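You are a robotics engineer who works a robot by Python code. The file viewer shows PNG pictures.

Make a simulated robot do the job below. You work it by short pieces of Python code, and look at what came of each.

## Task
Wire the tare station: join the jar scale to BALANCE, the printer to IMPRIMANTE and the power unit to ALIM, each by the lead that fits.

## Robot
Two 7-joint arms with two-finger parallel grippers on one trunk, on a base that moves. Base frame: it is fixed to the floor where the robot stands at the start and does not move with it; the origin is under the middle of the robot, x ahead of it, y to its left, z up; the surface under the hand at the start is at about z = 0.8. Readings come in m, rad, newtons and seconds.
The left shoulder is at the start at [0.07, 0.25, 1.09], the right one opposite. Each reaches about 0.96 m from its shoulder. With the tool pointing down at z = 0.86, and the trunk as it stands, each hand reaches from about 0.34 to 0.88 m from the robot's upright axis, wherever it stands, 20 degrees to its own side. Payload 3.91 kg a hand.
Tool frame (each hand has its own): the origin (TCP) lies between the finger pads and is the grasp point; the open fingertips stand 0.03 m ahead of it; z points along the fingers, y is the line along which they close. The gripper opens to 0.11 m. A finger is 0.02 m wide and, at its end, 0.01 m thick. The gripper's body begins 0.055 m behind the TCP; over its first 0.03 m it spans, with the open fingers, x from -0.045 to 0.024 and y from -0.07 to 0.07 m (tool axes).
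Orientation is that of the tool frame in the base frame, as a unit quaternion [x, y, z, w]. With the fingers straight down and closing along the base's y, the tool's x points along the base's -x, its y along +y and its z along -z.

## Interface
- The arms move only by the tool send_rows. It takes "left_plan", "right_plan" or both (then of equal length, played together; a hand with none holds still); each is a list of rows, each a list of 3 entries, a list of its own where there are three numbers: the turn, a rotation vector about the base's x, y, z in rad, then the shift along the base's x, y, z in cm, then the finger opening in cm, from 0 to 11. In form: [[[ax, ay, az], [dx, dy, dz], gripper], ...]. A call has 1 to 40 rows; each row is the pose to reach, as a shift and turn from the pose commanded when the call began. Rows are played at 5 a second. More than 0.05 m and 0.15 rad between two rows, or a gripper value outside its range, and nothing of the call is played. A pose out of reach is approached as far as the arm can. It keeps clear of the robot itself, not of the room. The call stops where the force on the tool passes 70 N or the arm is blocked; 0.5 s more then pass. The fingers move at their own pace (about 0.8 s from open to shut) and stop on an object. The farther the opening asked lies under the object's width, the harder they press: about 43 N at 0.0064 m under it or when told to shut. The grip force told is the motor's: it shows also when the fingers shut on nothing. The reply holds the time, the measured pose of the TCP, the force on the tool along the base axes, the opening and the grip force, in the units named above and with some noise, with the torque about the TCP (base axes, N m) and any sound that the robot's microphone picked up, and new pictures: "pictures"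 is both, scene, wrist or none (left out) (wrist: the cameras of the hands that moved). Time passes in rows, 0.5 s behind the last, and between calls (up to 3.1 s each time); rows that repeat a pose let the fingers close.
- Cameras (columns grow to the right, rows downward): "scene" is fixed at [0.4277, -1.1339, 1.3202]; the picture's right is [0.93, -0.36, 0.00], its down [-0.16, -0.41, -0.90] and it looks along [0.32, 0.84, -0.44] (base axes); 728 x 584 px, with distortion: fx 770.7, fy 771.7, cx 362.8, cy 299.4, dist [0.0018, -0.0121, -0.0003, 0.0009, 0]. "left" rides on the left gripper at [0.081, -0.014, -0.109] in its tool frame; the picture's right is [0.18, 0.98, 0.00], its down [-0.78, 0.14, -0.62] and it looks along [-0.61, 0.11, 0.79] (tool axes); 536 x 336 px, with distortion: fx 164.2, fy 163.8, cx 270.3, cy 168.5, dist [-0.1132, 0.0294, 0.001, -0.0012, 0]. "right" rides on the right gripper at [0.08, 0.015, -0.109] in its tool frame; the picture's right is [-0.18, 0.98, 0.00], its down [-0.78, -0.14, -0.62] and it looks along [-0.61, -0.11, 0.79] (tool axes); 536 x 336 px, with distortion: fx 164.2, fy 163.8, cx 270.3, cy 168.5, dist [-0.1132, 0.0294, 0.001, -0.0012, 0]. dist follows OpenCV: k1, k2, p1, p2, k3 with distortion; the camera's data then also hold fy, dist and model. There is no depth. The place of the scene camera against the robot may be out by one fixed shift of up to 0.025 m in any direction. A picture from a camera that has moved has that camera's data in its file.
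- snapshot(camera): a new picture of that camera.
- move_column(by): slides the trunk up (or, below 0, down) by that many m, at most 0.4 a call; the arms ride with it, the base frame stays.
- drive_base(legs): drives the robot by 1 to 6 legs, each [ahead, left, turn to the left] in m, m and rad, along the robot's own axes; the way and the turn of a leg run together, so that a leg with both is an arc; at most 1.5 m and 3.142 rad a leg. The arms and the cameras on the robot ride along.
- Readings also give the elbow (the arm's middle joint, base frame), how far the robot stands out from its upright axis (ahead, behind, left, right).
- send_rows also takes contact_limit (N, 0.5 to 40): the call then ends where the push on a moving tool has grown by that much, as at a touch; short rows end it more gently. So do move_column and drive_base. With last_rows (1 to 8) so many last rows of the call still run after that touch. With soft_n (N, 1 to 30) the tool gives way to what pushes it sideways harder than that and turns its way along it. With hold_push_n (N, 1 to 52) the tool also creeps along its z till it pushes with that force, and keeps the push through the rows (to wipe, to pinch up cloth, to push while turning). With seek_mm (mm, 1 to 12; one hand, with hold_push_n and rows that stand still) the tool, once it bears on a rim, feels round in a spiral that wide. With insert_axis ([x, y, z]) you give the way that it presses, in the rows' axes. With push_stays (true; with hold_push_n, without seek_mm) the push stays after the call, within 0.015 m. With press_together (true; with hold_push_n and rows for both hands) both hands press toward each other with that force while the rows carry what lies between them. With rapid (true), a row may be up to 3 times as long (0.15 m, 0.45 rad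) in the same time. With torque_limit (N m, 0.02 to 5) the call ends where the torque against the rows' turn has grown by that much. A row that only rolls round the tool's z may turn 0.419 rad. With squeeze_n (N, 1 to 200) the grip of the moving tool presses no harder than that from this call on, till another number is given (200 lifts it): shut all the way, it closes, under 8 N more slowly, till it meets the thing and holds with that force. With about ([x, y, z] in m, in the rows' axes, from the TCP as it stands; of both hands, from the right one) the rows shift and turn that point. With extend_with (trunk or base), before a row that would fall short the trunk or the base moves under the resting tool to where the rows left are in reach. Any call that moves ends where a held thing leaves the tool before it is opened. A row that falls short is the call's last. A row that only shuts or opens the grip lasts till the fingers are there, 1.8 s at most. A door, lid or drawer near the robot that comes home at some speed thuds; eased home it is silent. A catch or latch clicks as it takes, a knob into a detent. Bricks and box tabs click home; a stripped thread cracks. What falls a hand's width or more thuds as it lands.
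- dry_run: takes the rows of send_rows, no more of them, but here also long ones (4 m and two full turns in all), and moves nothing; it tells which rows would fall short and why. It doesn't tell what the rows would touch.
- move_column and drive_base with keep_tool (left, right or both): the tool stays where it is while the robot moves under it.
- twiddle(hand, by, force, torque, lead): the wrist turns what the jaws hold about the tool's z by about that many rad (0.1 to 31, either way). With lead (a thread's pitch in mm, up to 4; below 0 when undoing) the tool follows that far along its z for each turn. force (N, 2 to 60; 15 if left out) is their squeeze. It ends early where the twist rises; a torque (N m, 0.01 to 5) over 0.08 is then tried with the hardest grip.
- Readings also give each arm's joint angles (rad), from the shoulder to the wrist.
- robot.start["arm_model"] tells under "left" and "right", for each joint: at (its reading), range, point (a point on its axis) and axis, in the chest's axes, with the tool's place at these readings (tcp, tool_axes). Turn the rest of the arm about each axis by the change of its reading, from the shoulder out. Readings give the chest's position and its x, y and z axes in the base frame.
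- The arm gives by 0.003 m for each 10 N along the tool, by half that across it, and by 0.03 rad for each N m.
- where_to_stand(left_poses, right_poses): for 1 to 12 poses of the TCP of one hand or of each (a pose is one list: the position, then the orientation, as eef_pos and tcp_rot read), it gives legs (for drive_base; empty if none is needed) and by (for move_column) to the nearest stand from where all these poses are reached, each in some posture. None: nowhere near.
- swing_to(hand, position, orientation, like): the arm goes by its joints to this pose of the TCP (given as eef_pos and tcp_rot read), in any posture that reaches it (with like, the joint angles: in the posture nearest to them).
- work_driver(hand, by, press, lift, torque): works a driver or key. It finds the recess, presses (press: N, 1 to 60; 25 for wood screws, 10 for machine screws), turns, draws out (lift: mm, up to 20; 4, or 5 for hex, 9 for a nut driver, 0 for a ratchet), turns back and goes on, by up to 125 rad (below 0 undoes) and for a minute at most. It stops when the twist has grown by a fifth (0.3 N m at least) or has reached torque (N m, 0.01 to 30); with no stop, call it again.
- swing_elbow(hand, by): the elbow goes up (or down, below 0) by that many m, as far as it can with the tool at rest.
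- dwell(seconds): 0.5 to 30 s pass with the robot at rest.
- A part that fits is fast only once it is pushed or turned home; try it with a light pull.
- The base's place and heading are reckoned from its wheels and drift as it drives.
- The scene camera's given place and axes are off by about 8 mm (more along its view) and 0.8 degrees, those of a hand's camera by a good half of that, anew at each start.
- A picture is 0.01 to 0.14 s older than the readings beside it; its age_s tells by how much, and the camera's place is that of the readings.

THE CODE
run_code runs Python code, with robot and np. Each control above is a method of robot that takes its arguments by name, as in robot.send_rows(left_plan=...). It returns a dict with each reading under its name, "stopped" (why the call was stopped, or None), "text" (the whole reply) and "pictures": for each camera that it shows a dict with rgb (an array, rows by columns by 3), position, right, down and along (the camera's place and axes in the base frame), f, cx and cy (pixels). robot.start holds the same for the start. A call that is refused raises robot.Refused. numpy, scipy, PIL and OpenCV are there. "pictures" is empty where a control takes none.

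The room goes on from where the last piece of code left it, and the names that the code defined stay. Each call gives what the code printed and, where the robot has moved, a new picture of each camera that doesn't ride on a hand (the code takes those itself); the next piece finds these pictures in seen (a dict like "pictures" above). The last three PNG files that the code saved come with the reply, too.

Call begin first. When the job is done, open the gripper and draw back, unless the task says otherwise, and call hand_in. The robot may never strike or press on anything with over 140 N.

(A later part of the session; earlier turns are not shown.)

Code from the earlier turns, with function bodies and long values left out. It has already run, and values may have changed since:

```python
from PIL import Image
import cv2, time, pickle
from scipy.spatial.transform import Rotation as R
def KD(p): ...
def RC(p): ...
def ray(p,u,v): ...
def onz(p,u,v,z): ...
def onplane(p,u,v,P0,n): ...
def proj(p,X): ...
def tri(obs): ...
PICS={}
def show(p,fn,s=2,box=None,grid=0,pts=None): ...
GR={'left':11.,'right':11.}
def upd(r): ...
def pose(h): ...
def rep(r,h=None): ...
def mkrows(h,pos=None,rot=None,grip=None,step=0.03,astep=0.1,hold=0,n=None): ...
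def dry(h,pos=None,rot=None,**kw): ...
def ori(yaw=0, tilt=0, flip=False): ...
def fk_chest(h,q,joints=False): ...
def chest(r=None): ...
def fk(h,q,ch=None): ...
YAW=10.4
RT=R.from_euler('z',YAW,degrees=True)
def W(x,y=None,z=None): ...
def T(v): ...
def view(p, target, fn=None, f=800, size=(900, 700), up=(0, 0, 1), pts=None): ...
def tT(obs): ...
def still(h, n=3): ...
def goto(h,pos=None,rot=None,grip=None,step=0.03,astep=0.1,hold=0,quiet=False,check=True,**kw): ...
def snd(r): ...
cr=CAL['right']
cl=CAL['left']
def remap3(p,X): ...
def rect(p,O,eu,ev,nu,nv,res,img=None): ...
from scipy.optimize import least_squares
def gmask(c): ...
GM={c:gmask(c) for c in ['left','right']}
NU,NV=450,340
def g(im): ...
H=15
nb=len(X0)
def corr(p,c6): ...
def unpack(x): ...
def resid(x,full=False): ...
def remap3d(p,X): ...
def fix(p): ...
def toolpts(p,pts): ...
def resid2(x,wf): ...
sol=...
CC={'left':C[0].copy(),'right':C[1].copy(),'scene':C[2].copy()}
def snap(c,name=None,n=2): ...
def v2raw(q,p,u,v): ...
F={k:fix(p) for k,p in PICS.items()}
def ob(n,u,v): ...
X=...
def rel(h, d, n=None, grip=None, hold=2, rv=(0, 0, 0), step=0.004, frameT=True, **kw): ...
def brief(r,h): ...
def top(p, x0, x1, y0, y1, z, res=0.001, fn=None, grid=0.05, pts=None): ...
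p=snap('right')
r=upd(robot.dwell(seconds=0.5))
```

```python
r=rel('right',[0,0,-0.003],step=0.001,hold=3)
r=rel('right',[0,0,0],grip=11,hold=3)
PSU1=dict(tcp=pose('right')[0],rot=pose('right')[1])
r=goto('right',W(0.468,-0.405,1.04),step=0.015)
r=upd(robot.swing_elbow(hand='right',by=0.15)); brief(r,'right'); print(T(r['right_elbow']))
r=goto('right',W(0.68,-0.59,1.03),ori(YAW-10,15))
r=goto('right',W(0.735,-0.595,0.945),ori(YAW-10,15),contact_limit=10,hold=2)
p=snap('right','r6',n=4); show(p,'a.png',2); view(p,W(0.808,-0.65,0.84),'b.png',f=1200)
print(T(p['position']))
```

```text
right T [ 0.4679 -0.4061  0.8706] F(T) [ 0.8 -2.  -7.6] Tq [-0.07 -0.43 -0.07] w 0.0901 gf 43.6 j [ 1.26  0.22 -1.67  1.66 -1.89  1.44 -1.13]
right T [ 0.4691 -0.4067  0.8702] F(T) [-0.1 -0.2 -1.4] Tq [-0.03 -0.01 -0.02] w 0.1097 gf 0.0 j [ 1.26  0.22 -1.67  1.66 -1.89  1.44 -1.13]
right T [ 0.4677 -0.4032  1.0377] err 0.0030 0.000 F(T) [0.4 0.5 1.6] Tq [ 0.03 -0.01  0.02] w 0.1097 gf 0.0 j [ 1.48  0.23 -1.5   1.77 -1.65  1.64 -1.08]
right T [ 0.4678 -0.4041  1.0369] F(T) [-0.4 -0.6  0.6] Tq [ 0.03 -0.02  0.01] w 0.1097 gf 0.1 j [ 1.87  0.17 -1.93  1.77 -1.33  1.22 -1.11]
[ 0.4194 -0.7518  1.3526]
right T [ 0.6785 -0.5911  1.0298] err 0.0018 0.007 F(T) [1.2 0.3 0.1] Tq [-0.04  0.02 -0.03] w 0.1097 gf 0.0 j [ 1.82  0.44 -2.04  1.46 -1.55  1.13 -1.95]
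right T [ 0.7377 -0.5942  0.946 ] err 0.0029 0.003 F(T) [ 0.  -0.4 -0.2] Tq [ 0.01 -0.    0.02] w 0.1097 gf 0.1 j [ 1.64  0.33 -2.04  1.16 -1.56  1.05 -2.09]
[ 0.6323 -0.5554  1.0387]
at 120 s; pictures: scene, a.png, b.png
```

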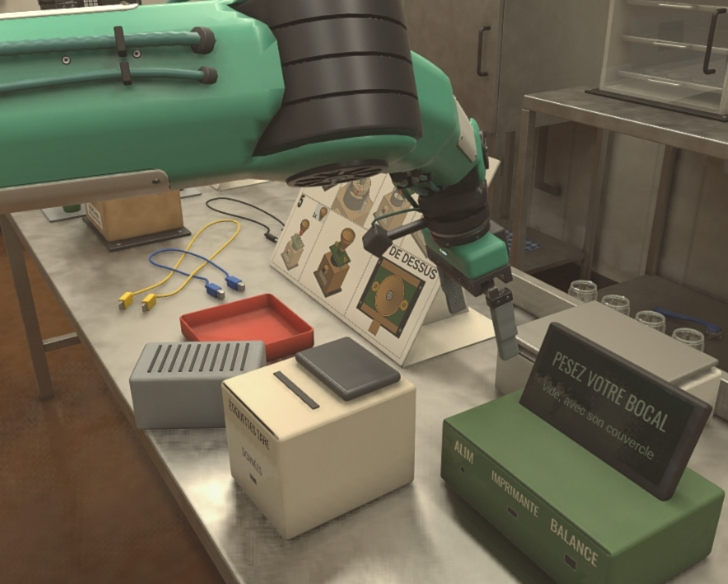

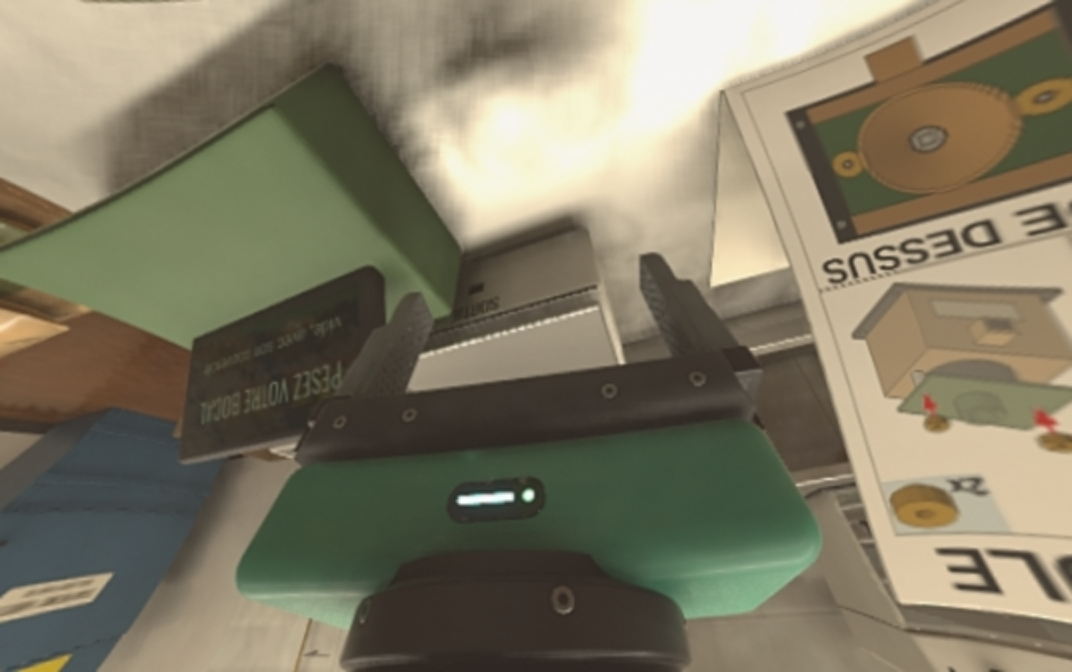

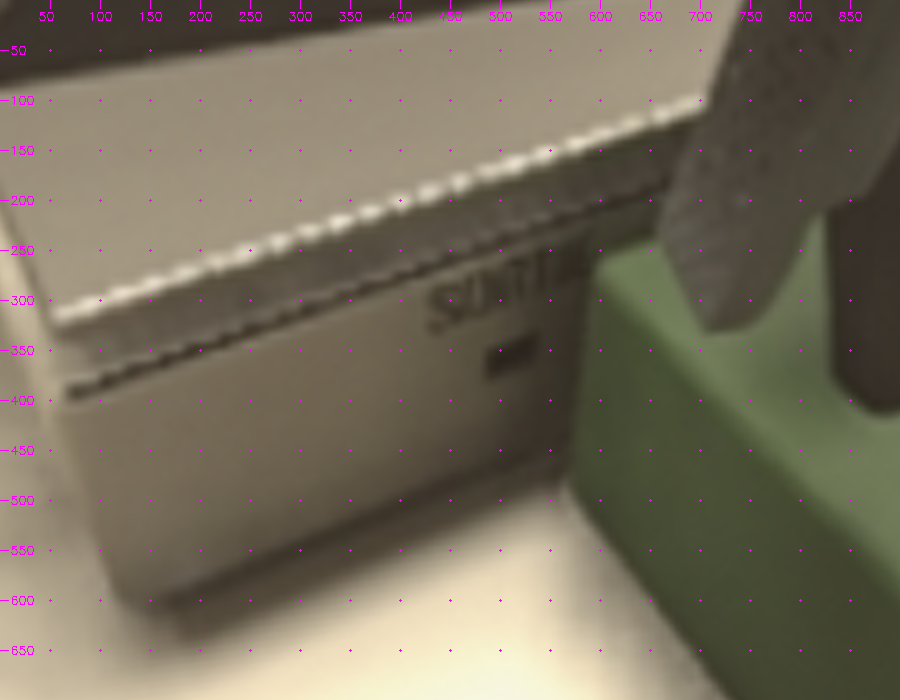

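```python
r=goto('right',W(0.765,-0.59,0.925),ori(YAW-5,30),contact_limit=8,hold=2)
p=snap('right','r7',n=4); print(T(p['position']))
v7=view(p,W(0.808,-0.65,0.84),'a.png',f=1000); v6=view(PICS['r6'],W(0.808,-0.65,0.84),f=1200)
s=snap('scene','s2',n=3); show(s,'b.png',3,box=(420,240,728,520),grid=20)
r6=PICS['r6']
print('disp top L',tT([(F['s0'],552,322),ob('vl2',461,108),ob('v3',541,199)]))
print('disp top R',tT([(F['s0'],711,405),ob('vl2',602,58),(r6,90,231)]))
print('disp bot L',tT([(F['s0'],519,402),ob('vl2',497,228),ob('v3',527,317)]))
print('sc bot FL',tT([(s,497,392),(v6,120,605)]))
print('sc body top FL',tT([(s,499,342),(v6,62,398)]))
```

```text
right T [ 0.7645 -0.5893  0.9236] err 0.0017 0.005 F(T) [-1.1  0.9  0.1] Tq [ 0.   -0.05  0.02] w 0.1097 gf 0.0 j [ 1.65  0.31 -2.15  1.22 -1.85  0.82 -1.9 ]
[ 0.6356 -0.5568  0.9862]
disp top L (array([ 0.7612, -0.6894,  0.9667]), [array([-0. , -1.9]), array([ 0.4, -0.4]), array([-1. , -0.4])])
disp top R (array([ 0.7583, -0.8816,  0.965 ]), [array([-2.3,  4.2]), array([0.8, 1.5]), array([-0.9, -1.9])])
disp bot L (array([ 0.7229, -0.6914,  0.8803]), [array([ 0. , -0.9]), array([-0.2, -0.5]), array([-0.2,  0.5])])
sc bot FL (array([ 0.8106, -0.5618,  0.7926]), [array([ 0.3, -0.2]), array([0.2, 2. ])])
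sc body top FL (array([ 0.8051, -0.5641,  0.8696]), [array([ 0.2, -0.2]), array([0.5, 2.1])])
at 122 s; pictures: scene, a.png, b.png
```

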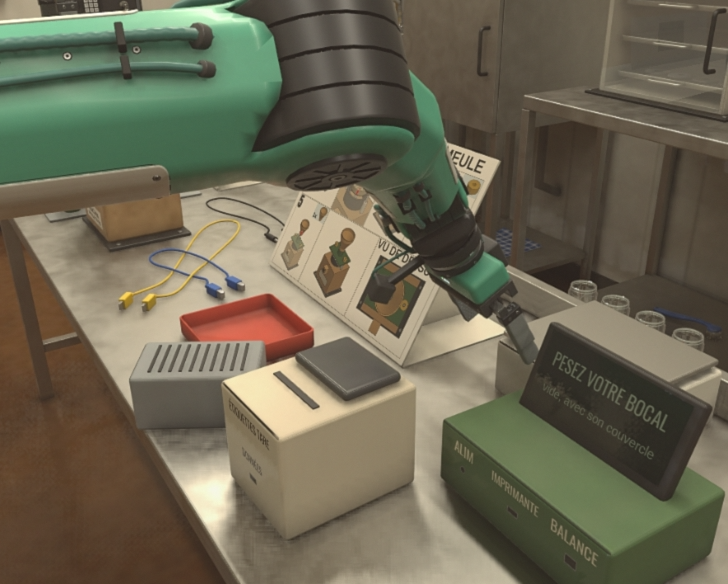

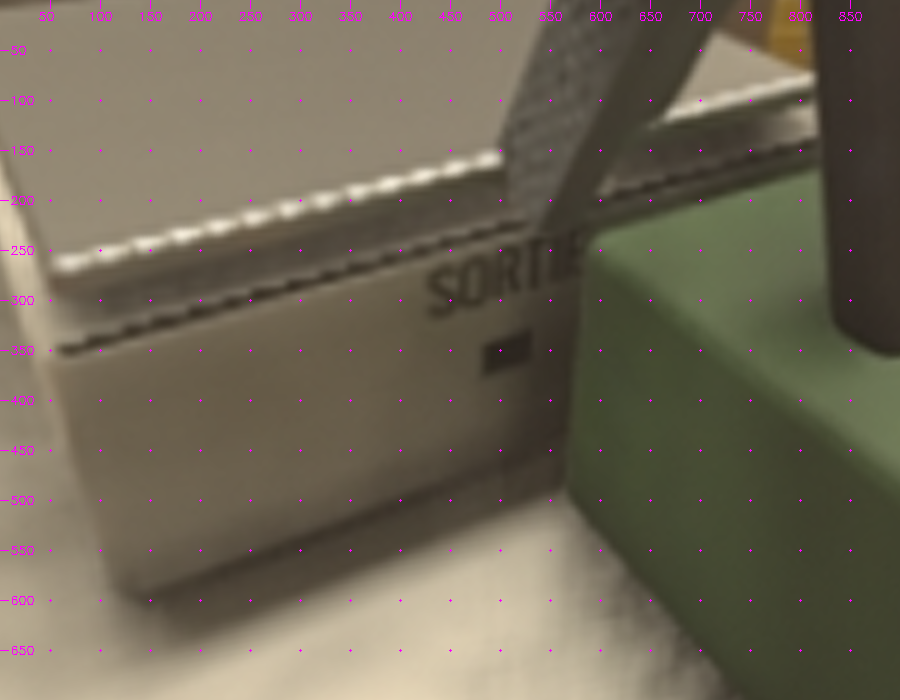

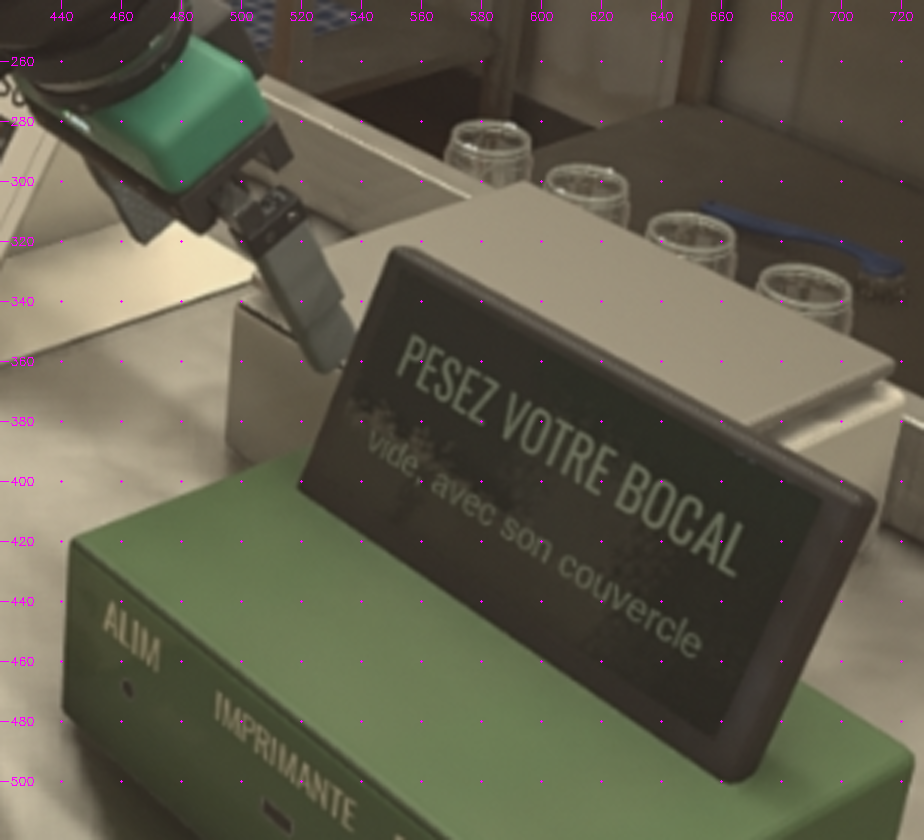

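```python
r=goto('right',W(0.66,-0.59,1.06),ori(YAW-20,10))
r=goto('right',W(0.48,-0.62,1.10),ori(YAW-100,-10))
p=snap('right','r8'); show(p,'a.png',2,grid=50)
r=goto('right',W(0.42,-0.72,1.05),ori(YAW-90,-25))
p=snap('right','r9'); show(p,'b.png',2,grid=50)
view(p,W(0.1,-0.45,0.6),'c.png',f=450)
```

```text
right T [ 0.6584 -0.5881  1.0615] err 0.0029 0.004 F(T) [-0.   0.5 -0.4] Tq [-0.   -0.02  0.01] w 0.1097 gf 0.1 j [ 1.87  0.44 -2.01  1.47 -1.44  1.25 -1.81]
right T [ 0.48   -0.623   1.0992] err 0.0031 0.005 F(T) [-0.1  0.1  0.2] Tq [-0.01  0.02  0.  ] w 0.1097 gf 0.0 j [ 2.08  0.78 -2.06  2.04 -1.26  1.14 -0.29]
right T [ 0.4181 -0.7208  1.0503] err 0.0021 0.003 F(T) [-0.2 -0.4 -0.1] Tq [-0.01  0.01 -0.02] w 0.1097 gf 0.0 j [ 2.03  1.23 -2.14  2.19 -1.22  1.04 -0.77]
at 128 s; pictures: scene, a.png, b.png, c.png
```

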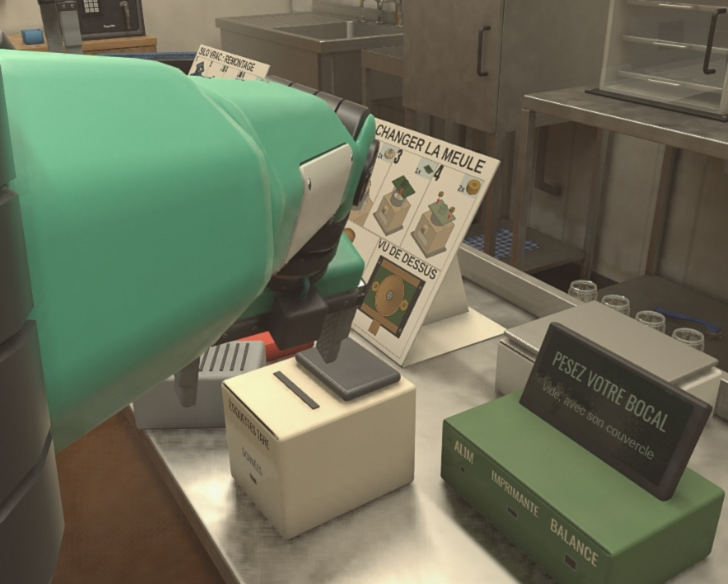

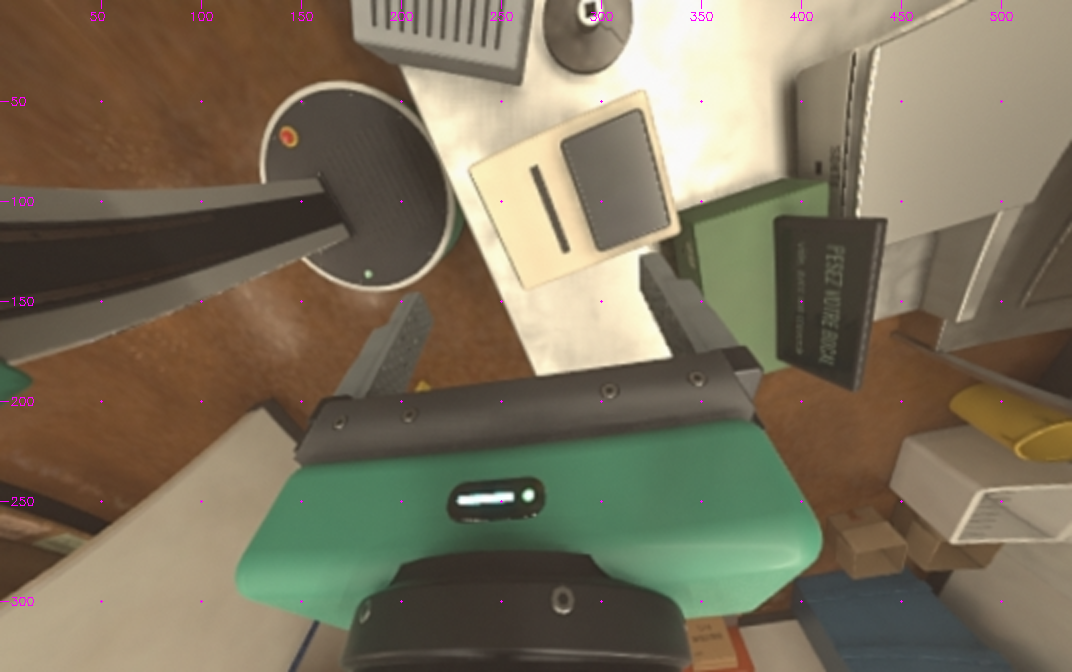

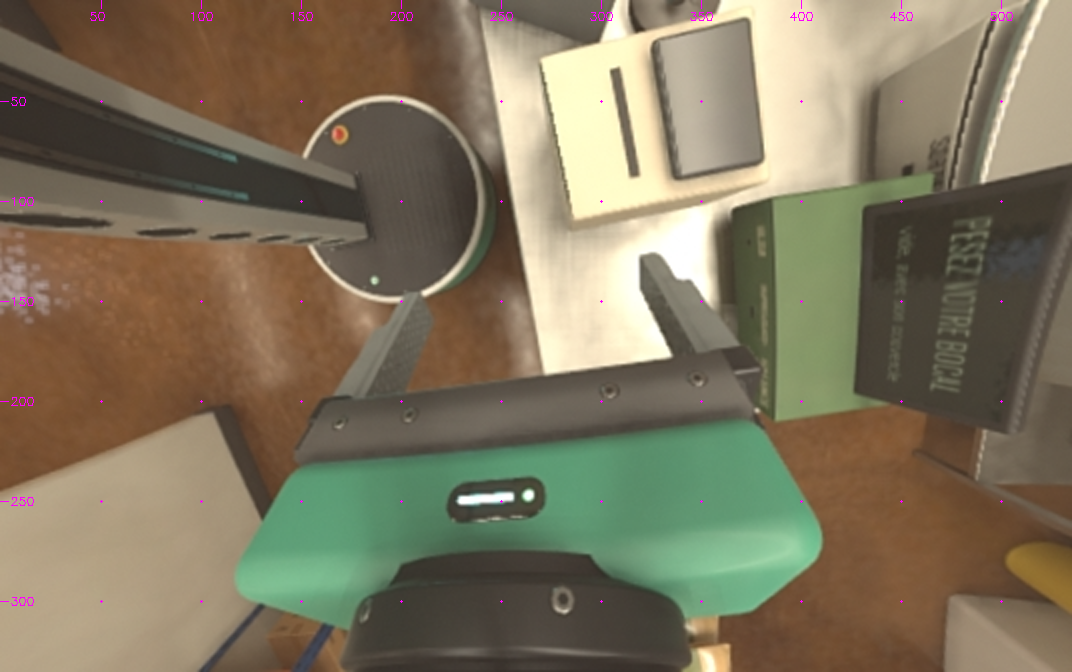

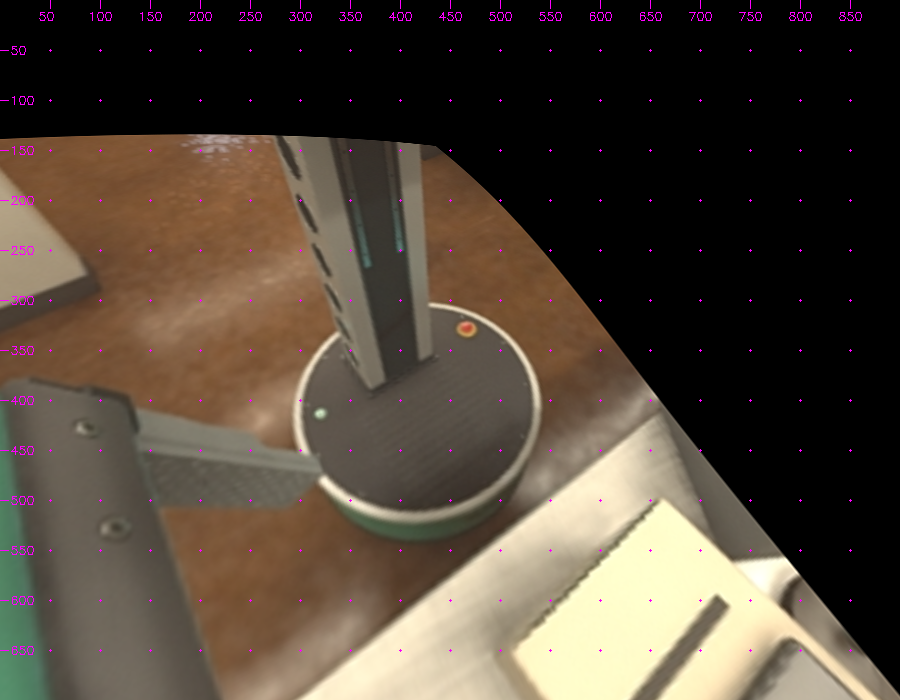

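```python
# ---- from here on everything is in the table frame T ----
REG={'R':RT,'t':np.zeros(3)}
def toW(x): return REG['R'].apply(np.array(x,float))+REG['t']
def toT(x): return REG['R'].inv().apply(np.array(x,float)-REG['t'])
def vW(v): return REG['R'].apply(np.array(v,float))
def vT(v): return REG['R'].inv().apply(np.array(v,float))
def P(h):
    p,r=pose(h); return toT(p),REG['R'].inv()*r
def picT(p,Rr=None,t=None):
    q=dict(p)
    Rr=Rr or REG['R']; t=REG['t'] if t is None else t
    q['position']=Rr.inv().apply(np.array(p['position'])-t)
    for k in ('right','down','along'): q[k]=Rr.inv().apply(np.array(p[k]))
    if 'tcp' in p: q['tcp']=(Rr.inv().apply(p['tcp'][0]-t),Rr.inv()*p['tcp'][1])
    return q
G={k:picT(fix(p)) for k,p in PICS.items()}
SC=G['s0']
def cam(c,name=None,n=3):
    p=snap(c,None,n)
    if c=='scene': q=dict(SC); q['rgb']=p['rgb']
    else: q=picT(p)
    if name: G[name]=q
    return q
def O(yaw=0,tilt=0,roll=0):
    return R.from_euler('z',yaw,degrees=True)*R.from_euler('x',roll,degrees=True)*ori(0,tilt)
def brief(r,h):
    f=r.get(h+'_mean force',r[h+'_wrist_force'])
    print(h,'T',toT(r[h+'_eef_pos']),'F',np.round(vT(f),1),'Tq',np.round(vT(r[h+'_wrist_torque']),2),'w',r[h+'_width'],'gf',r[h+'_gripper_force'],'j',np.round(r[h+'_joint angles'],2),'elb',np.round(toT(r[h+'_elbow']),2))
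    if r['stopped']: print('STOPPED',r['stopped'])
    snd(r)
def go(h,pos=None,rot=None,grip=None,step=0.03,astep=0.1,hold=0,quiet=False,check=True,**kw):
    pw=None if pos is None else toW(pos); rw=None if rot is None else REG['R']*rot
    rows=mkrows(h,pw,rw,grip,step,astep,hold)
    if len(rows)>40: raise Exception('too many rows %d'%len(rows))
    if check:
        t=robot.dry_run(**{h+'_plan':rows})['text']
        if 'every row is in reach' not in t: raise Exception('DRY: '+t)
    if grip is not None: GR[h]=grip
    r=upd(robot.send_rows(**{h+'_plan':rows},**kw))
    p,q=P(h)
    e=0 if pos is None else np.linalg.norm(p-pos); ea=0 if rot is None else (q*rot.inv()).magnitude()
    if e>0.005 or ea>0.03: print('ERR %.4f %.3f'%(e,ea))
    if not quiet or r['stopped'] or e>0.005: brief(r,h)
    return r
def dryT(h,pos,rot):
    rows=mkrows(h,toW(pos),REG['R']*rot,n=12); t=robot.dry_run(**{h+'_plan':rows})['text']; print(t); return 'every row is in reach' in t
def rel(h,d,n=None,grip=None,hold=2,rv=(0,0,0),step=0.004,quiet=False,**kw):
    d=vW(d); rv=vW(rv)
    if n is None: n=int(max(1,np.ceil(np.linalg.norm(d)/step),np.ceil(np.linalg.norm(rv)/0.05)))
    if grip is not None: GR[h]=grip
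    rows=[[list(map(float,rv*k/n)),list(map(float,d*100*k/n)),float(GR[h])] for k in range(1,n+1)]; rows+=[rows[-1]]*hold
    r=upd(robot.send_rows(**{h+'_plan':rows},**kw))
    if not quiet or r['stopped']: brief(r,h)
    return r
def top(p,x0,x1,y0,y1,z,res=0.001,fn=None,grid=0.05,pts=None):
    nu=int(round((y1-y0)/res));nv=int(round((x1-x0)/res))
    im=np.ascontiguousarray(rect(p,np.array([x1,y1,z]),np.array([0,-1.,0]),np.array([-1.,0,0]),nu,nv,res))
    if grid:
        for x in np.arange(np.ceil(x0/grid)*grid,x1,grid):
            v=int(round((x1-x)/res)); cv2.putText(im,'%.3g'%x,(2,v+4),0,0.4,(255,0,255),1)
            for y in np.arange(np.ceil(y0/grid)*grid,y1,grid): cv2.circle(im,(int(round((y1-y)/res)),v),1,(255,0,255),-1)
        for y in np.arange(np.ceil(y0/grid)*grid,y1,grid): cv2.putText(im,'%.3g'%round(y,4),(int(round((y1-y)/res))-18,12),0,0.4,(255,0,255),1)
    if pts is not None:
        for q in pts: cv2.drawMarker(im,(int(round((y1-q[1])/res)),int(round((x1-q[0])/res))),(0,200,255),cv2.MARKER_CROSS,9,1)
    if fn: Image.fromarray(im).save(fn)
    return im
# card plane in T for registration
XS=T(X[:nb]); BURR=T(X[-1]); c0=XS.mean(0); nrm=np.linalg.svd(XS-c0)[2][2]
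euT=np.array([0,-1.,0]);euT-=nrm*(euT@nrm);euT/=np.linalg.norm(euT); evT=np.cross(nrm,euT); evT*=-np.sign(evT[2])
SOT=c0-0.225*euT-0.18*evT
refT=cv2.GaussianBlur(g(rect(SC,SOT,euT,evT,NU,NV,0.001)),(0,0),1.0)
fT=np.round(np.c_[(XS-SOT)@euT,(XS-SOT)@evT]*1000).astype(int)
def cardmatch(p):
    im=g(rect(p,SOT,euT,evT,NU,NV,0.001)); mk=rect(p,SOT,euT,evT,NU,NV,0.001,GM[p['cam']]); out=[]
    for (u,v) in fT:
        if u<H or v<H or u>=NU-H or v>=NV-H: continue
        t=refT[v-H:v+H+1,u-H:u+H+1]; x0=max(u-H-25,0);y0=max(v-H-22,0)
        res=cv2.matchTemplate(im[y0:v+H+23,x0:u+H+26],t,cv2.TM_CCOEFF_NORMED); j,i=np.unravel_index(res.argmax(),res.shape)
        if res[j,i]<0.88 or i==0 or j==0 or i==res.shape[1]-1 or j==res.shape[0]-1: continue
        dx=(res[j,i-1]-res[j,i+1])/(2*(res[j,i-1]-2*res[j,i]+res[j,i+1]));dy=(res[j-1,i]-res[j+1,i])/(2*(res[j-1,i]-2*res[j,i]+res[j+1,i]))
        U=x0+i+H;V=y0+j+H
        if mk[V-H:V+H+1,U-H:U+H+1].min()==0: continue
        out.append((*(SOT+u*.001*euT+v*.001*evT),*proj(p,SOT+(U+dx)*.001*euT+(V+dy)*.001*evT)[0]))
    return np.array(out).reshape(-1,5)
def register(ps,apply=True):
    ms=[cardmatch(p) for p in ps]; piv=np.array([0.75,-0.3,0])
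    def f(x):
        Rz=R.from_euler('z',x[2])
        return np.concatenate([(proj(p,Rz.apply(m[:,:3]-piv)+piv+[x[0],x[1],0])-m[:,3:]).ravel() for p,m in zip(ps,ms) if len(m)]+[[x[2]/0.01*0.5]])
    s=least_squares(f,np.zeros(3),loss='soft_l1',f_scale=0.5,x_scale=0.01); x=s.x
    print('matches',[len(m) for m in ms],'dx,dy,dyaw',x,'res',np.median(np.abs(s.fun)))
    if apply:
        Rz=R.from_euler('z',x[2]); t=piv-Rz.apply(piv)+[x[0],x[1],0]
        REG['t']=REG['t']+REG['R'].apply(t); REG['R']=REG['R']*Rz
register([picT(fix(p)) for p in (cr[4],cr[5])],False)
go('right',[0.40,-0.62,1.15],O(-30,10))
r=upd(robot.drive_base(legs=[[0.17,0,0]])); print(r['text'])
```

```text
Traceback (most recent call last):
  File "code28", line 69, in <module>
    XS=T(X[:nb]); BURR=T(X[-1]); c0=XS.mean(0); nrm=np.linalg.svd(XS-c0)[2][2]
                       ~^^^^^^^
  File "code6", line 7, in T
    def T(v): return RT.inv().apply(np.array(v,float))
                     ~~~~~~~~~~~~~~^^^^^^^^^^^^^^^^^^^
IndexError: tuple index out of range
at 128 s; pictures: none, as the robot has not moved
```

```python
B0=tri([(corr(cr[0],CC['right']),268,116),(corr(cr[2],CC['right']),1276-1072,99),(corr(cr[9],CC['right']),159,1111-1008)])[0]
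_,XX=unpack(sol.x)
XS=T(XX[:nb]); BURR=np.array([0.5925,-0.4507,0.8403]); c0=XS.mean(0); nrm=np.linalg.svd(XS-c0)[2][2]
euT=np.array([0,-1.,0]);euT-=nrm*(euT@nrm);euT/=np.linalg.norm(euT); evT=np.cross(nrm,euT); evT*=-np.sign(evT[2])
SOT=c0-0.225*euT-0.18*evT
refT=cv2.GaussianBlur(g(rect(SC,SOT,euT,evT,NU,NV,0.001)),(0,0),1.0)
fT=np.round(np.c_[(XS-SOT)@euT,(XS-SOT)@evT]*1000).astype(int)
def cardmatch(p):
    H=15
    im=g(rect(p,SOT,euT,evT,NU,NV,0.001)); mk=rect(p,SOT,euT,evT,NU,NV,0.001,GM[p['cam']]); out=[]
    for (u,v) in fT:
        if u<H or v<H or u>=NU-H or v>=NV-H: continue
        t=refT[v-H:v+H+1,u-H:u+H+1]; x0=max(u-H-25,0);y0=max(v-H-22,0)
        res=cv2.matchTemplate(im[y0:v+H+23,x0:u+H+26],t,cv2.TM_CCOEFF_NORMED); j,i=np.unravel_index(res.argmax(),res.shape)
        if res[j,i]<0.88 or i==0 or j==0 or i==res.shape[1]-1 or j==res.shape[0]-1: continue
        dx=(res[j,i-1]-res[j,i+1])/(2*(res[j,i-1]-2*res[j,i]+res[j,i+1]));dy=(res[j-1,i]-res[j+1,i])/(2*(res[j-1,i]-2*res[j,i]+res[j+1,i]))
        U=x0+i+H;V=y0+j+H
        if mk[V-H:V+H+1,U-H:U+H+1].min()==0: continue
        out.append((*(SOT+u*.001*euT+v*.001*evT),*proj(p,SOT+(U+dx)*.001*euT+(V+dy)*.001*evT)[0]))
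    return np.array(out).reshape(-1,5)
def register(ps,apply=True):
    ms=[cardmatch(p) for p in ps]; piv=np.array([0.75,-0.3,0])
    def f(x):
        Rz=R.from_euler('z',x[2])
        return np.concatenate([(proj(p,Rz.apply(m[:,:3]-piv)+piv+[x[0],x[1],0])-m[:,3:]).ravel() for p,m in zip(ps,ms) if len(m)]+[[x[2]/0.01*0.5]])
    s=least_squares(f,np.zeros(3),loss='soft_l1',f_scale=0.5,x_scale=0.01); x=s.x
    print('matches',[len(m) for m in ms],'dx,dy,dyaw',x,'res',np.median(np.abs(s.fun)))
    if apply:
        Rz=R.from_euler('z',x[2]); t=piv-Rz.apply(piv)+[x[0],x[1],0]
        REG['t']=REG['t']+REG['R'].apply(t); REG['R']=REG['R']*Rz
print(nrm,c0)
register([picT(fix(p)) for p in (cr[4],cr[5])],False)
register([picT(fix(p)) for p in (cl[4],cl[5])],False)
go('right',[0.40,-0.62,1.15],O(-30,10))
r=upd(robot.drive_base(legs=[[0.17,0,0]])); print(r['text'])
```

```text
[-0.8677 -0.002   0.497 ] [ 0.8184 -0.2383  0.9593]
matches [47, 34] dx,dy,dyaw [ 0.    -0.    -0.005] res 0.19832480773533234
matches [31, 33] dx,dy,dyaw [-0.0014  0.0001  0.0007] res 0.24218355745693998
right T [ 0.4038 -0.6182  1.1522] F [ 0.1 -0.   1.1] Tq [0.04 0.02 0.03] w 0.1097 gf 0.1 j [ 2.24  0.73 -1.98  2.27 -1.32  1.38 -1.19] elb [ 0.28 -0.95  1.42]
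time_s: 133.2
left_eef_pos: [0.6172, 0.0953, 1.2005]
left_tcp_rot: [-0.092, 0.996, -0.003, 0.001]
left_wrist_force: [0.3, 0.4, 0.1]
left_wrist_torque: [0.01, -0.02, -0.01]
left_width: 0.11
left_gripper_force: 0.0
left_joint angles: [2.386, 1.272, -2.103, 1.923, -1.274, 1.724, -2.529]
left_elbow: [0.2707, 0.2249, 1.3278]
right_eef_pos: [0.6799, -0.5019, 1.1506]
right_tcp_rot: [0.169, 0.982, -0.015, 0.085]
right_wrist_force: [-0.2, 0.2, 0.1]
right_wrist_torque: [0.03, 0.0, 0.02]
right_width: 0.1097
right_gripper_force: 0.0
right_joint angles: [2.234, 0.726, -1.977, 2.271, -1.321, 1.382, -1.189]
right_elbow: [0.6274, -0.8557, 1.4231]
trunk travel left (down, up): [-0.672, 0.268]
robot x, y, heading: [0.2204, -0.4201, 0.187]
stands out: [0.539, 0.29, 0.707, 0.58]
chest position: [0.2255, -0.4169, 1.238]
chest axes: [[0.9831, 0.183, -0.0044], [-0.183, 0.9831, -0.0008], [0.0042, 0.0016, 1.0]]
at 133 s; pictures: scene
```

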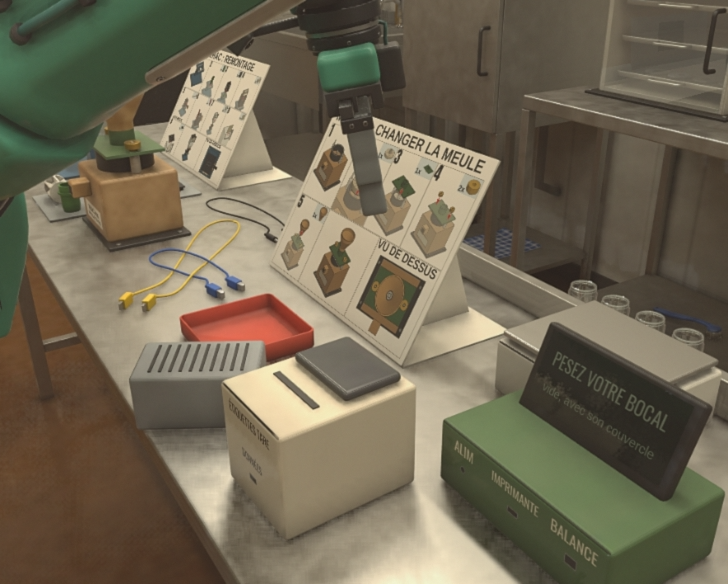

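```python
go('right',[0.64,-0.50,1.08],O(20,45),hold=2); p1=cam('right')
go('right',[0.62,-0.25,1.06],O(-15,45),hold=2); p2=cam('right')
register([p1,p2],False);register([p1],False);register([p2],False)
show(p1,'a.png',2)
```

```text
right T [ 0.6371 -0.5011  1.08  ] F [0.1 0.2 0.2] Tq [ 0.    0.   -0.03] w 0.1097 gf 0.1 j [ 2.02  0.5  -2.1   2.35 -2.37  1.1  -1.33] elb [ 0.54 -0.88  1.39]
right T [ 0.6208 -0.2507  1.0605] F [-0.3  0.2 -0.2] Tq [ 0.01 -0.01  0.01] w 0.1097 gf 0.1 j [ 1.86 -0.33 -1.87  1.63 -1.95  1.64 -0.9 ] elb [ 0.57 -0.55  1.33]
matches [68, 76] dx,dy,dyaw [ 0.0007  0.0001 -0.0043] res 0.12472814279698241
matches [68] dx,dy,dyaw [ 0.0007  0.0005 -0.0048] res 0.15665004253791892
matches [76] dx,dy,dyaw [ 0.001  -0.0001 -0.003 ] res 0.07666479208381816
at 139 s; pictures: scene, a.png
```

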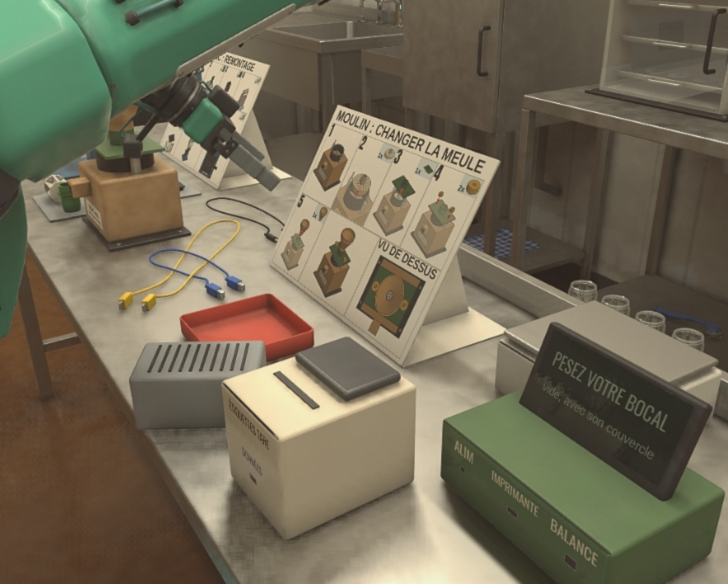

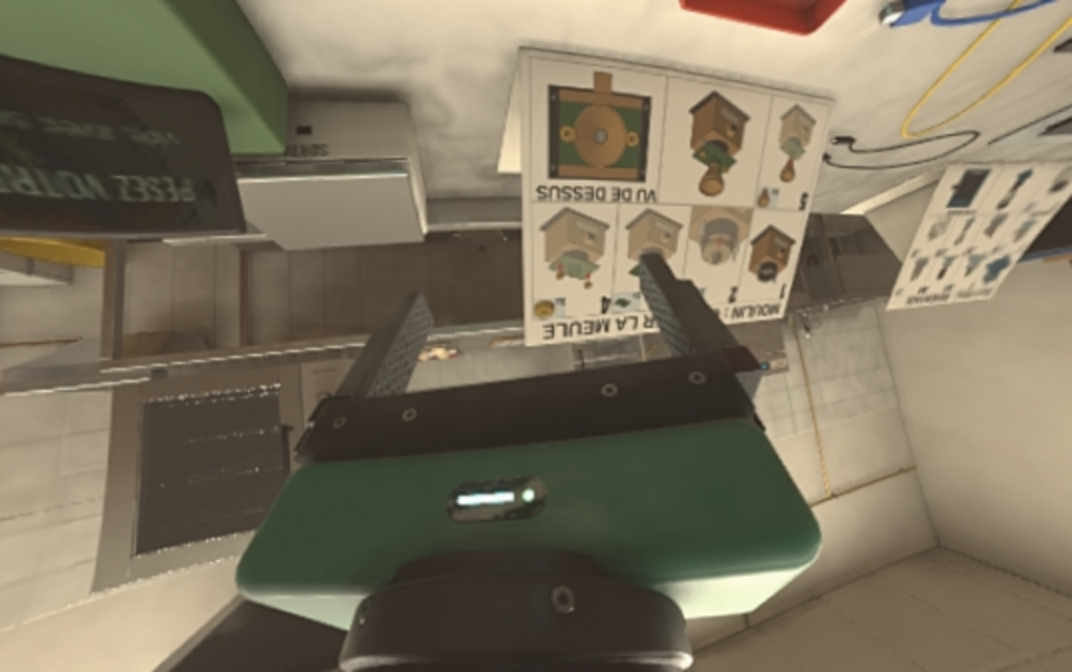

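```python
go('right',[0.62,-0.60,1.14],O(-40,10))
go('right',[0.89,-0.81,1.05],O(-90,0),grip=8)
go('right',[0.89,-0.81,0.96],O(-90,0),hold=2,contact_limit=8)
p=cam('right','r10'); show(p,'a.png',2)
top(p,0.72,1.06,-0.96,-0.52,0.87,res=0.0005,fn='b.png',grid=0.02)
```

```text
right T [ 0.6201 -0.5979  1.1391] F [ 1.  -0.6  0.2] Tq [ 0.01 -0.02 -0.01] w 0.1097 gf 0.0 j [ 1.89  0.69 -1.67  2.13 -1.46  1.63 -1.03] elb [ 0.52 -0.94  1.33]
right T [ 0.891  -0.8106  1.0497] F [-0.6  0.9 -0.9] Tq [ 0.01  0.01 -0.02] w 0.0797 gf 0.0 j [ 1.65  0.67 -1.72  1.07 -1.48  1.51 -1.18] elb [ 0.54 -0.94  1.26]
right T [ 0.887  -0.8114  0.9599] F [-0.  -0.2  0. ] Tq [-0.01  0.02 -0.01] w 0.0797 gf 0.0 j [ 1.52  0.66 -1.73  1.05 -1.51  1.38 -1.18] elb [ 0.54 -0.93  1.22]
at 149 s; pictures: scene, a.png, b.png
```

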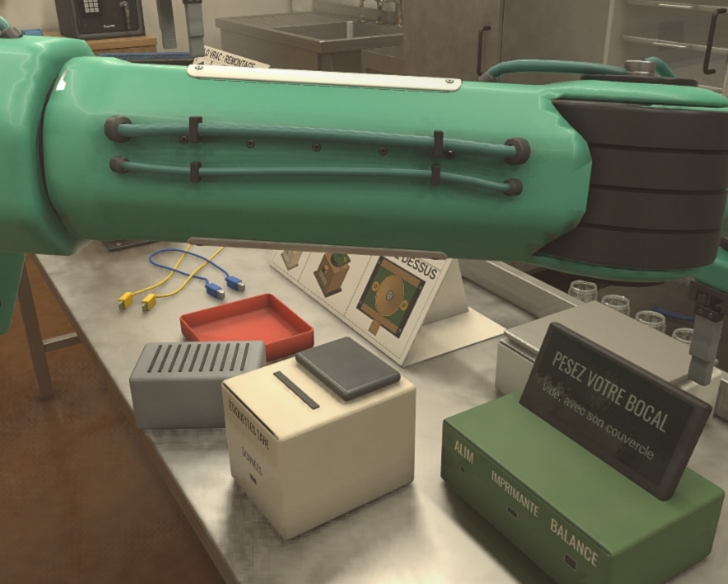

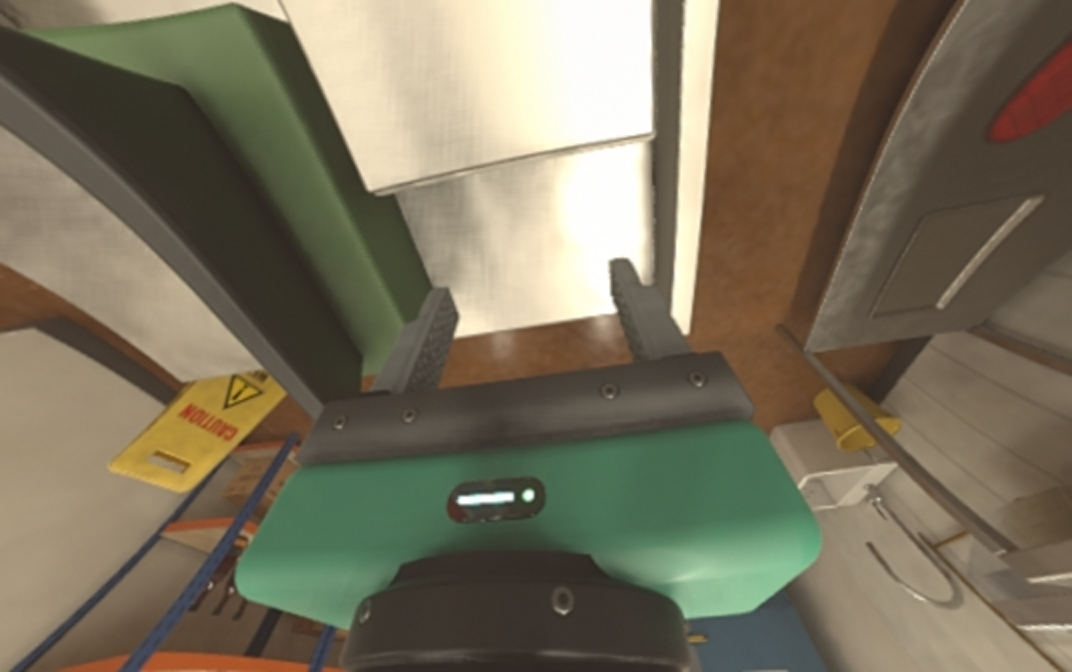

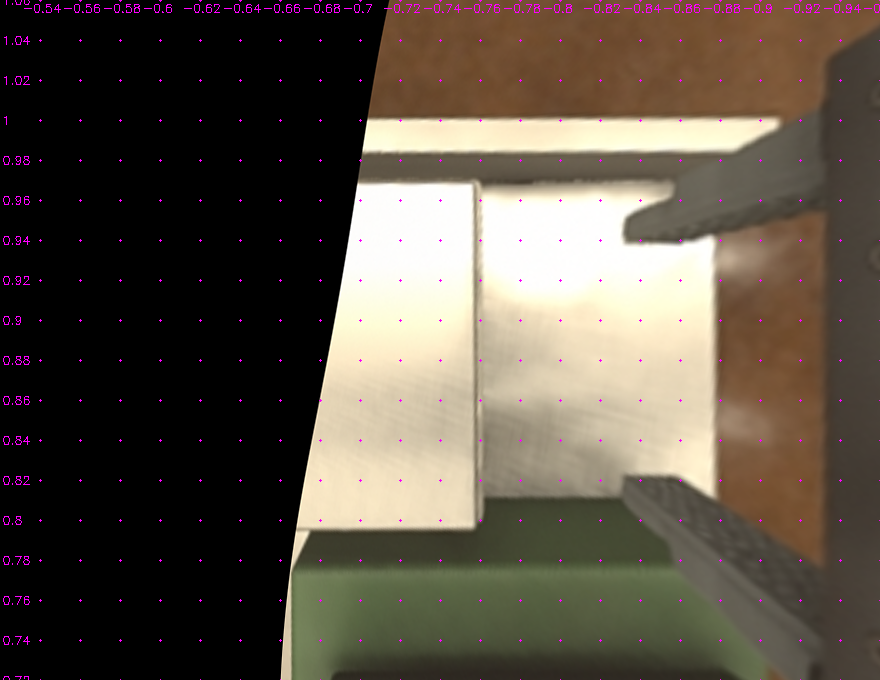

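```python
def intool(p,u,v,axis,val):
    o,d=ray(p,u,v); tp,tr=p['tcp']; o=tr.inv().apply(o-tp); d=tr.inv().apply(d); return o+d*(val-o[axis])/d[axis]
for uv in [(298,463),(320,403),(752,415),(722,352),(236,585),(822,540)]:
    print(uv,intool(p,uv[0]/2,uv[1]/2,0,0.024))
go('right',[0.885,-0.79,0.866],O(-90,0),hold=1,contact_limit=8)
r=rel('right',[0,0.03,0],step=0.002,contact_limit=5)
y_touch=P('right')[0][1]
```

```text
(298, 463) [ 0.024  -0.0498 -0.0784]
(320, 403) [ 0.024  -0.0547 -0.0587]
(752, 415) [ 0.024   0.054  -0.0788]
(722, 352) [ 0.024   0.056  -0.0595]
(236, 585) [ 0.024  -0.0472 -0.1036]
(822, 540) [ 0.024   0.0534 -0.1027]
right T [ 0.8861 -0.7909  0.867 ] F [ 0.7  0.5 -0.9] Tq [-0.01 -0.03  0.01] w 0.0797 gf 0.1 j [ 1.4   0.59 -1.77  0.97 -1.52  1.24 -1.18] elb [ 0.55 -0.91  1.18]
right T [ 0.8868 -0.7728  0.8663] F [-0.8 -1.1  0.7] Tq [-0.    0.05  0.08] w 0.0797 gf 0.1 j [ 1.4   0.56 -1.77  0.98 -1.53  1.24 -1.15] elb [ 0.55 -0.9   1.17]
STOPPED stopped in row 12 (right hand): the force on the tool changed by as much as was asked; the commanded pose now lies on the row's line, as far along as the tool got
at 156 s; pictures: scene
```

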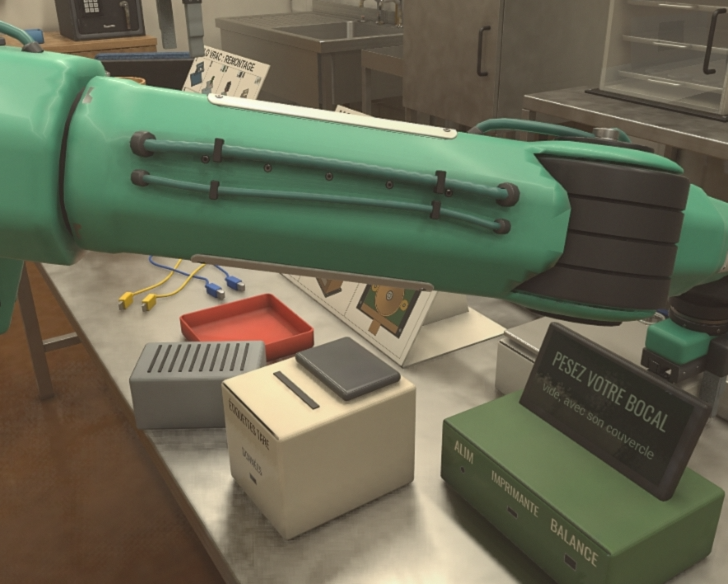

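```python
r=rel('right',[0,0.022,0],step=0.002,contact_limit=35)
print(P('right')[0][1]-y_touch)
p=cam('right'); top(p,0.72,1.06,-0.96,-0.52,0.886,res=0.0005,fn='b.png',grid=0.02)
```

```text
right T [ 0.8872 -0.7624  0.8667] F [ -0.5 -22.2   2.4] Tq [0.11 0.02 0.24] w 0.0797 gf 0.3 j [ 1.4   0.55 -1.77  0.98 -1.54  1.25 -1.12] elb [ 0.56 -0.89  1.18]
0.010401564867253854
at 158 s; pictures: scene, b.png
```

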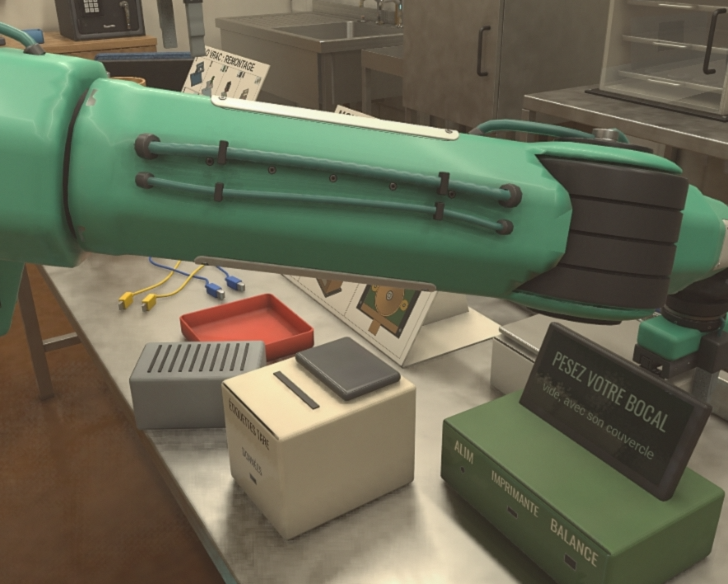

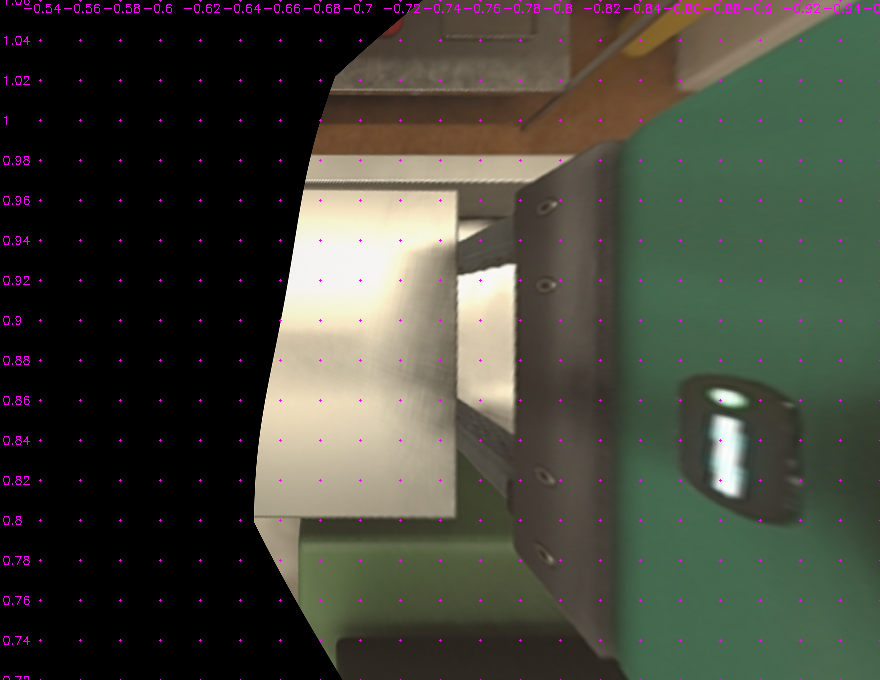

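```python
r=rel('right',[0,0.030,0],step=0.002,contact_limit=15)
print(P('right')[0][1]-y_touch)
r=rel('right',[0,-0.03,0],step=0.004)
r=rel('right',[0,0,0.10],step=0.015)
p=cam('right'); top(p,0.72,1.06,-0.96,-0.52,0.886,res=0.0005,fn='b.png',grid=0.02)
```

```text
right T [ 0.8882 -0.7541  0.8658] F [-0.1 -2.5 -1.5] Tq [ 0.02  0.01 -0.11] w 0.0799 gf 0.0 j [ 1.4   0.54 -1.77  0.98 -1.54  1.25 -1.11] elb [ 0.56 -0.89  1.17]
STOPPED stopped in row 6 (right hand): the force on the tool changed by as much as was asked; the commanded pose now lies on the row's line, as far along as the tool got
0.018655467647630153
right T [ 0.8877 -0.7837  0.8664] F [-0.2  0.3 -0.3] Tq [-0.01  0.04 -0.03] w 0.0801 gf 0.1 j [ 1.39  0.58 -1.76  0.97 -1.53  1.24 -1.16] elb [ 0.55 -0.9   1.17]
right T [ 0.888  -0.7831  0.9667] F [-0.1 -0.2  0.1] Tq [ 0.03 -0.01 -0.05] w 0.0801 gf 0.0 j [ 1.53  0.64 -1.73  1.08 -1.52  1.39 -1.12] elb [ 0.55 -0.92  1.22]
at 164 s; pictures: scene, b.png
```

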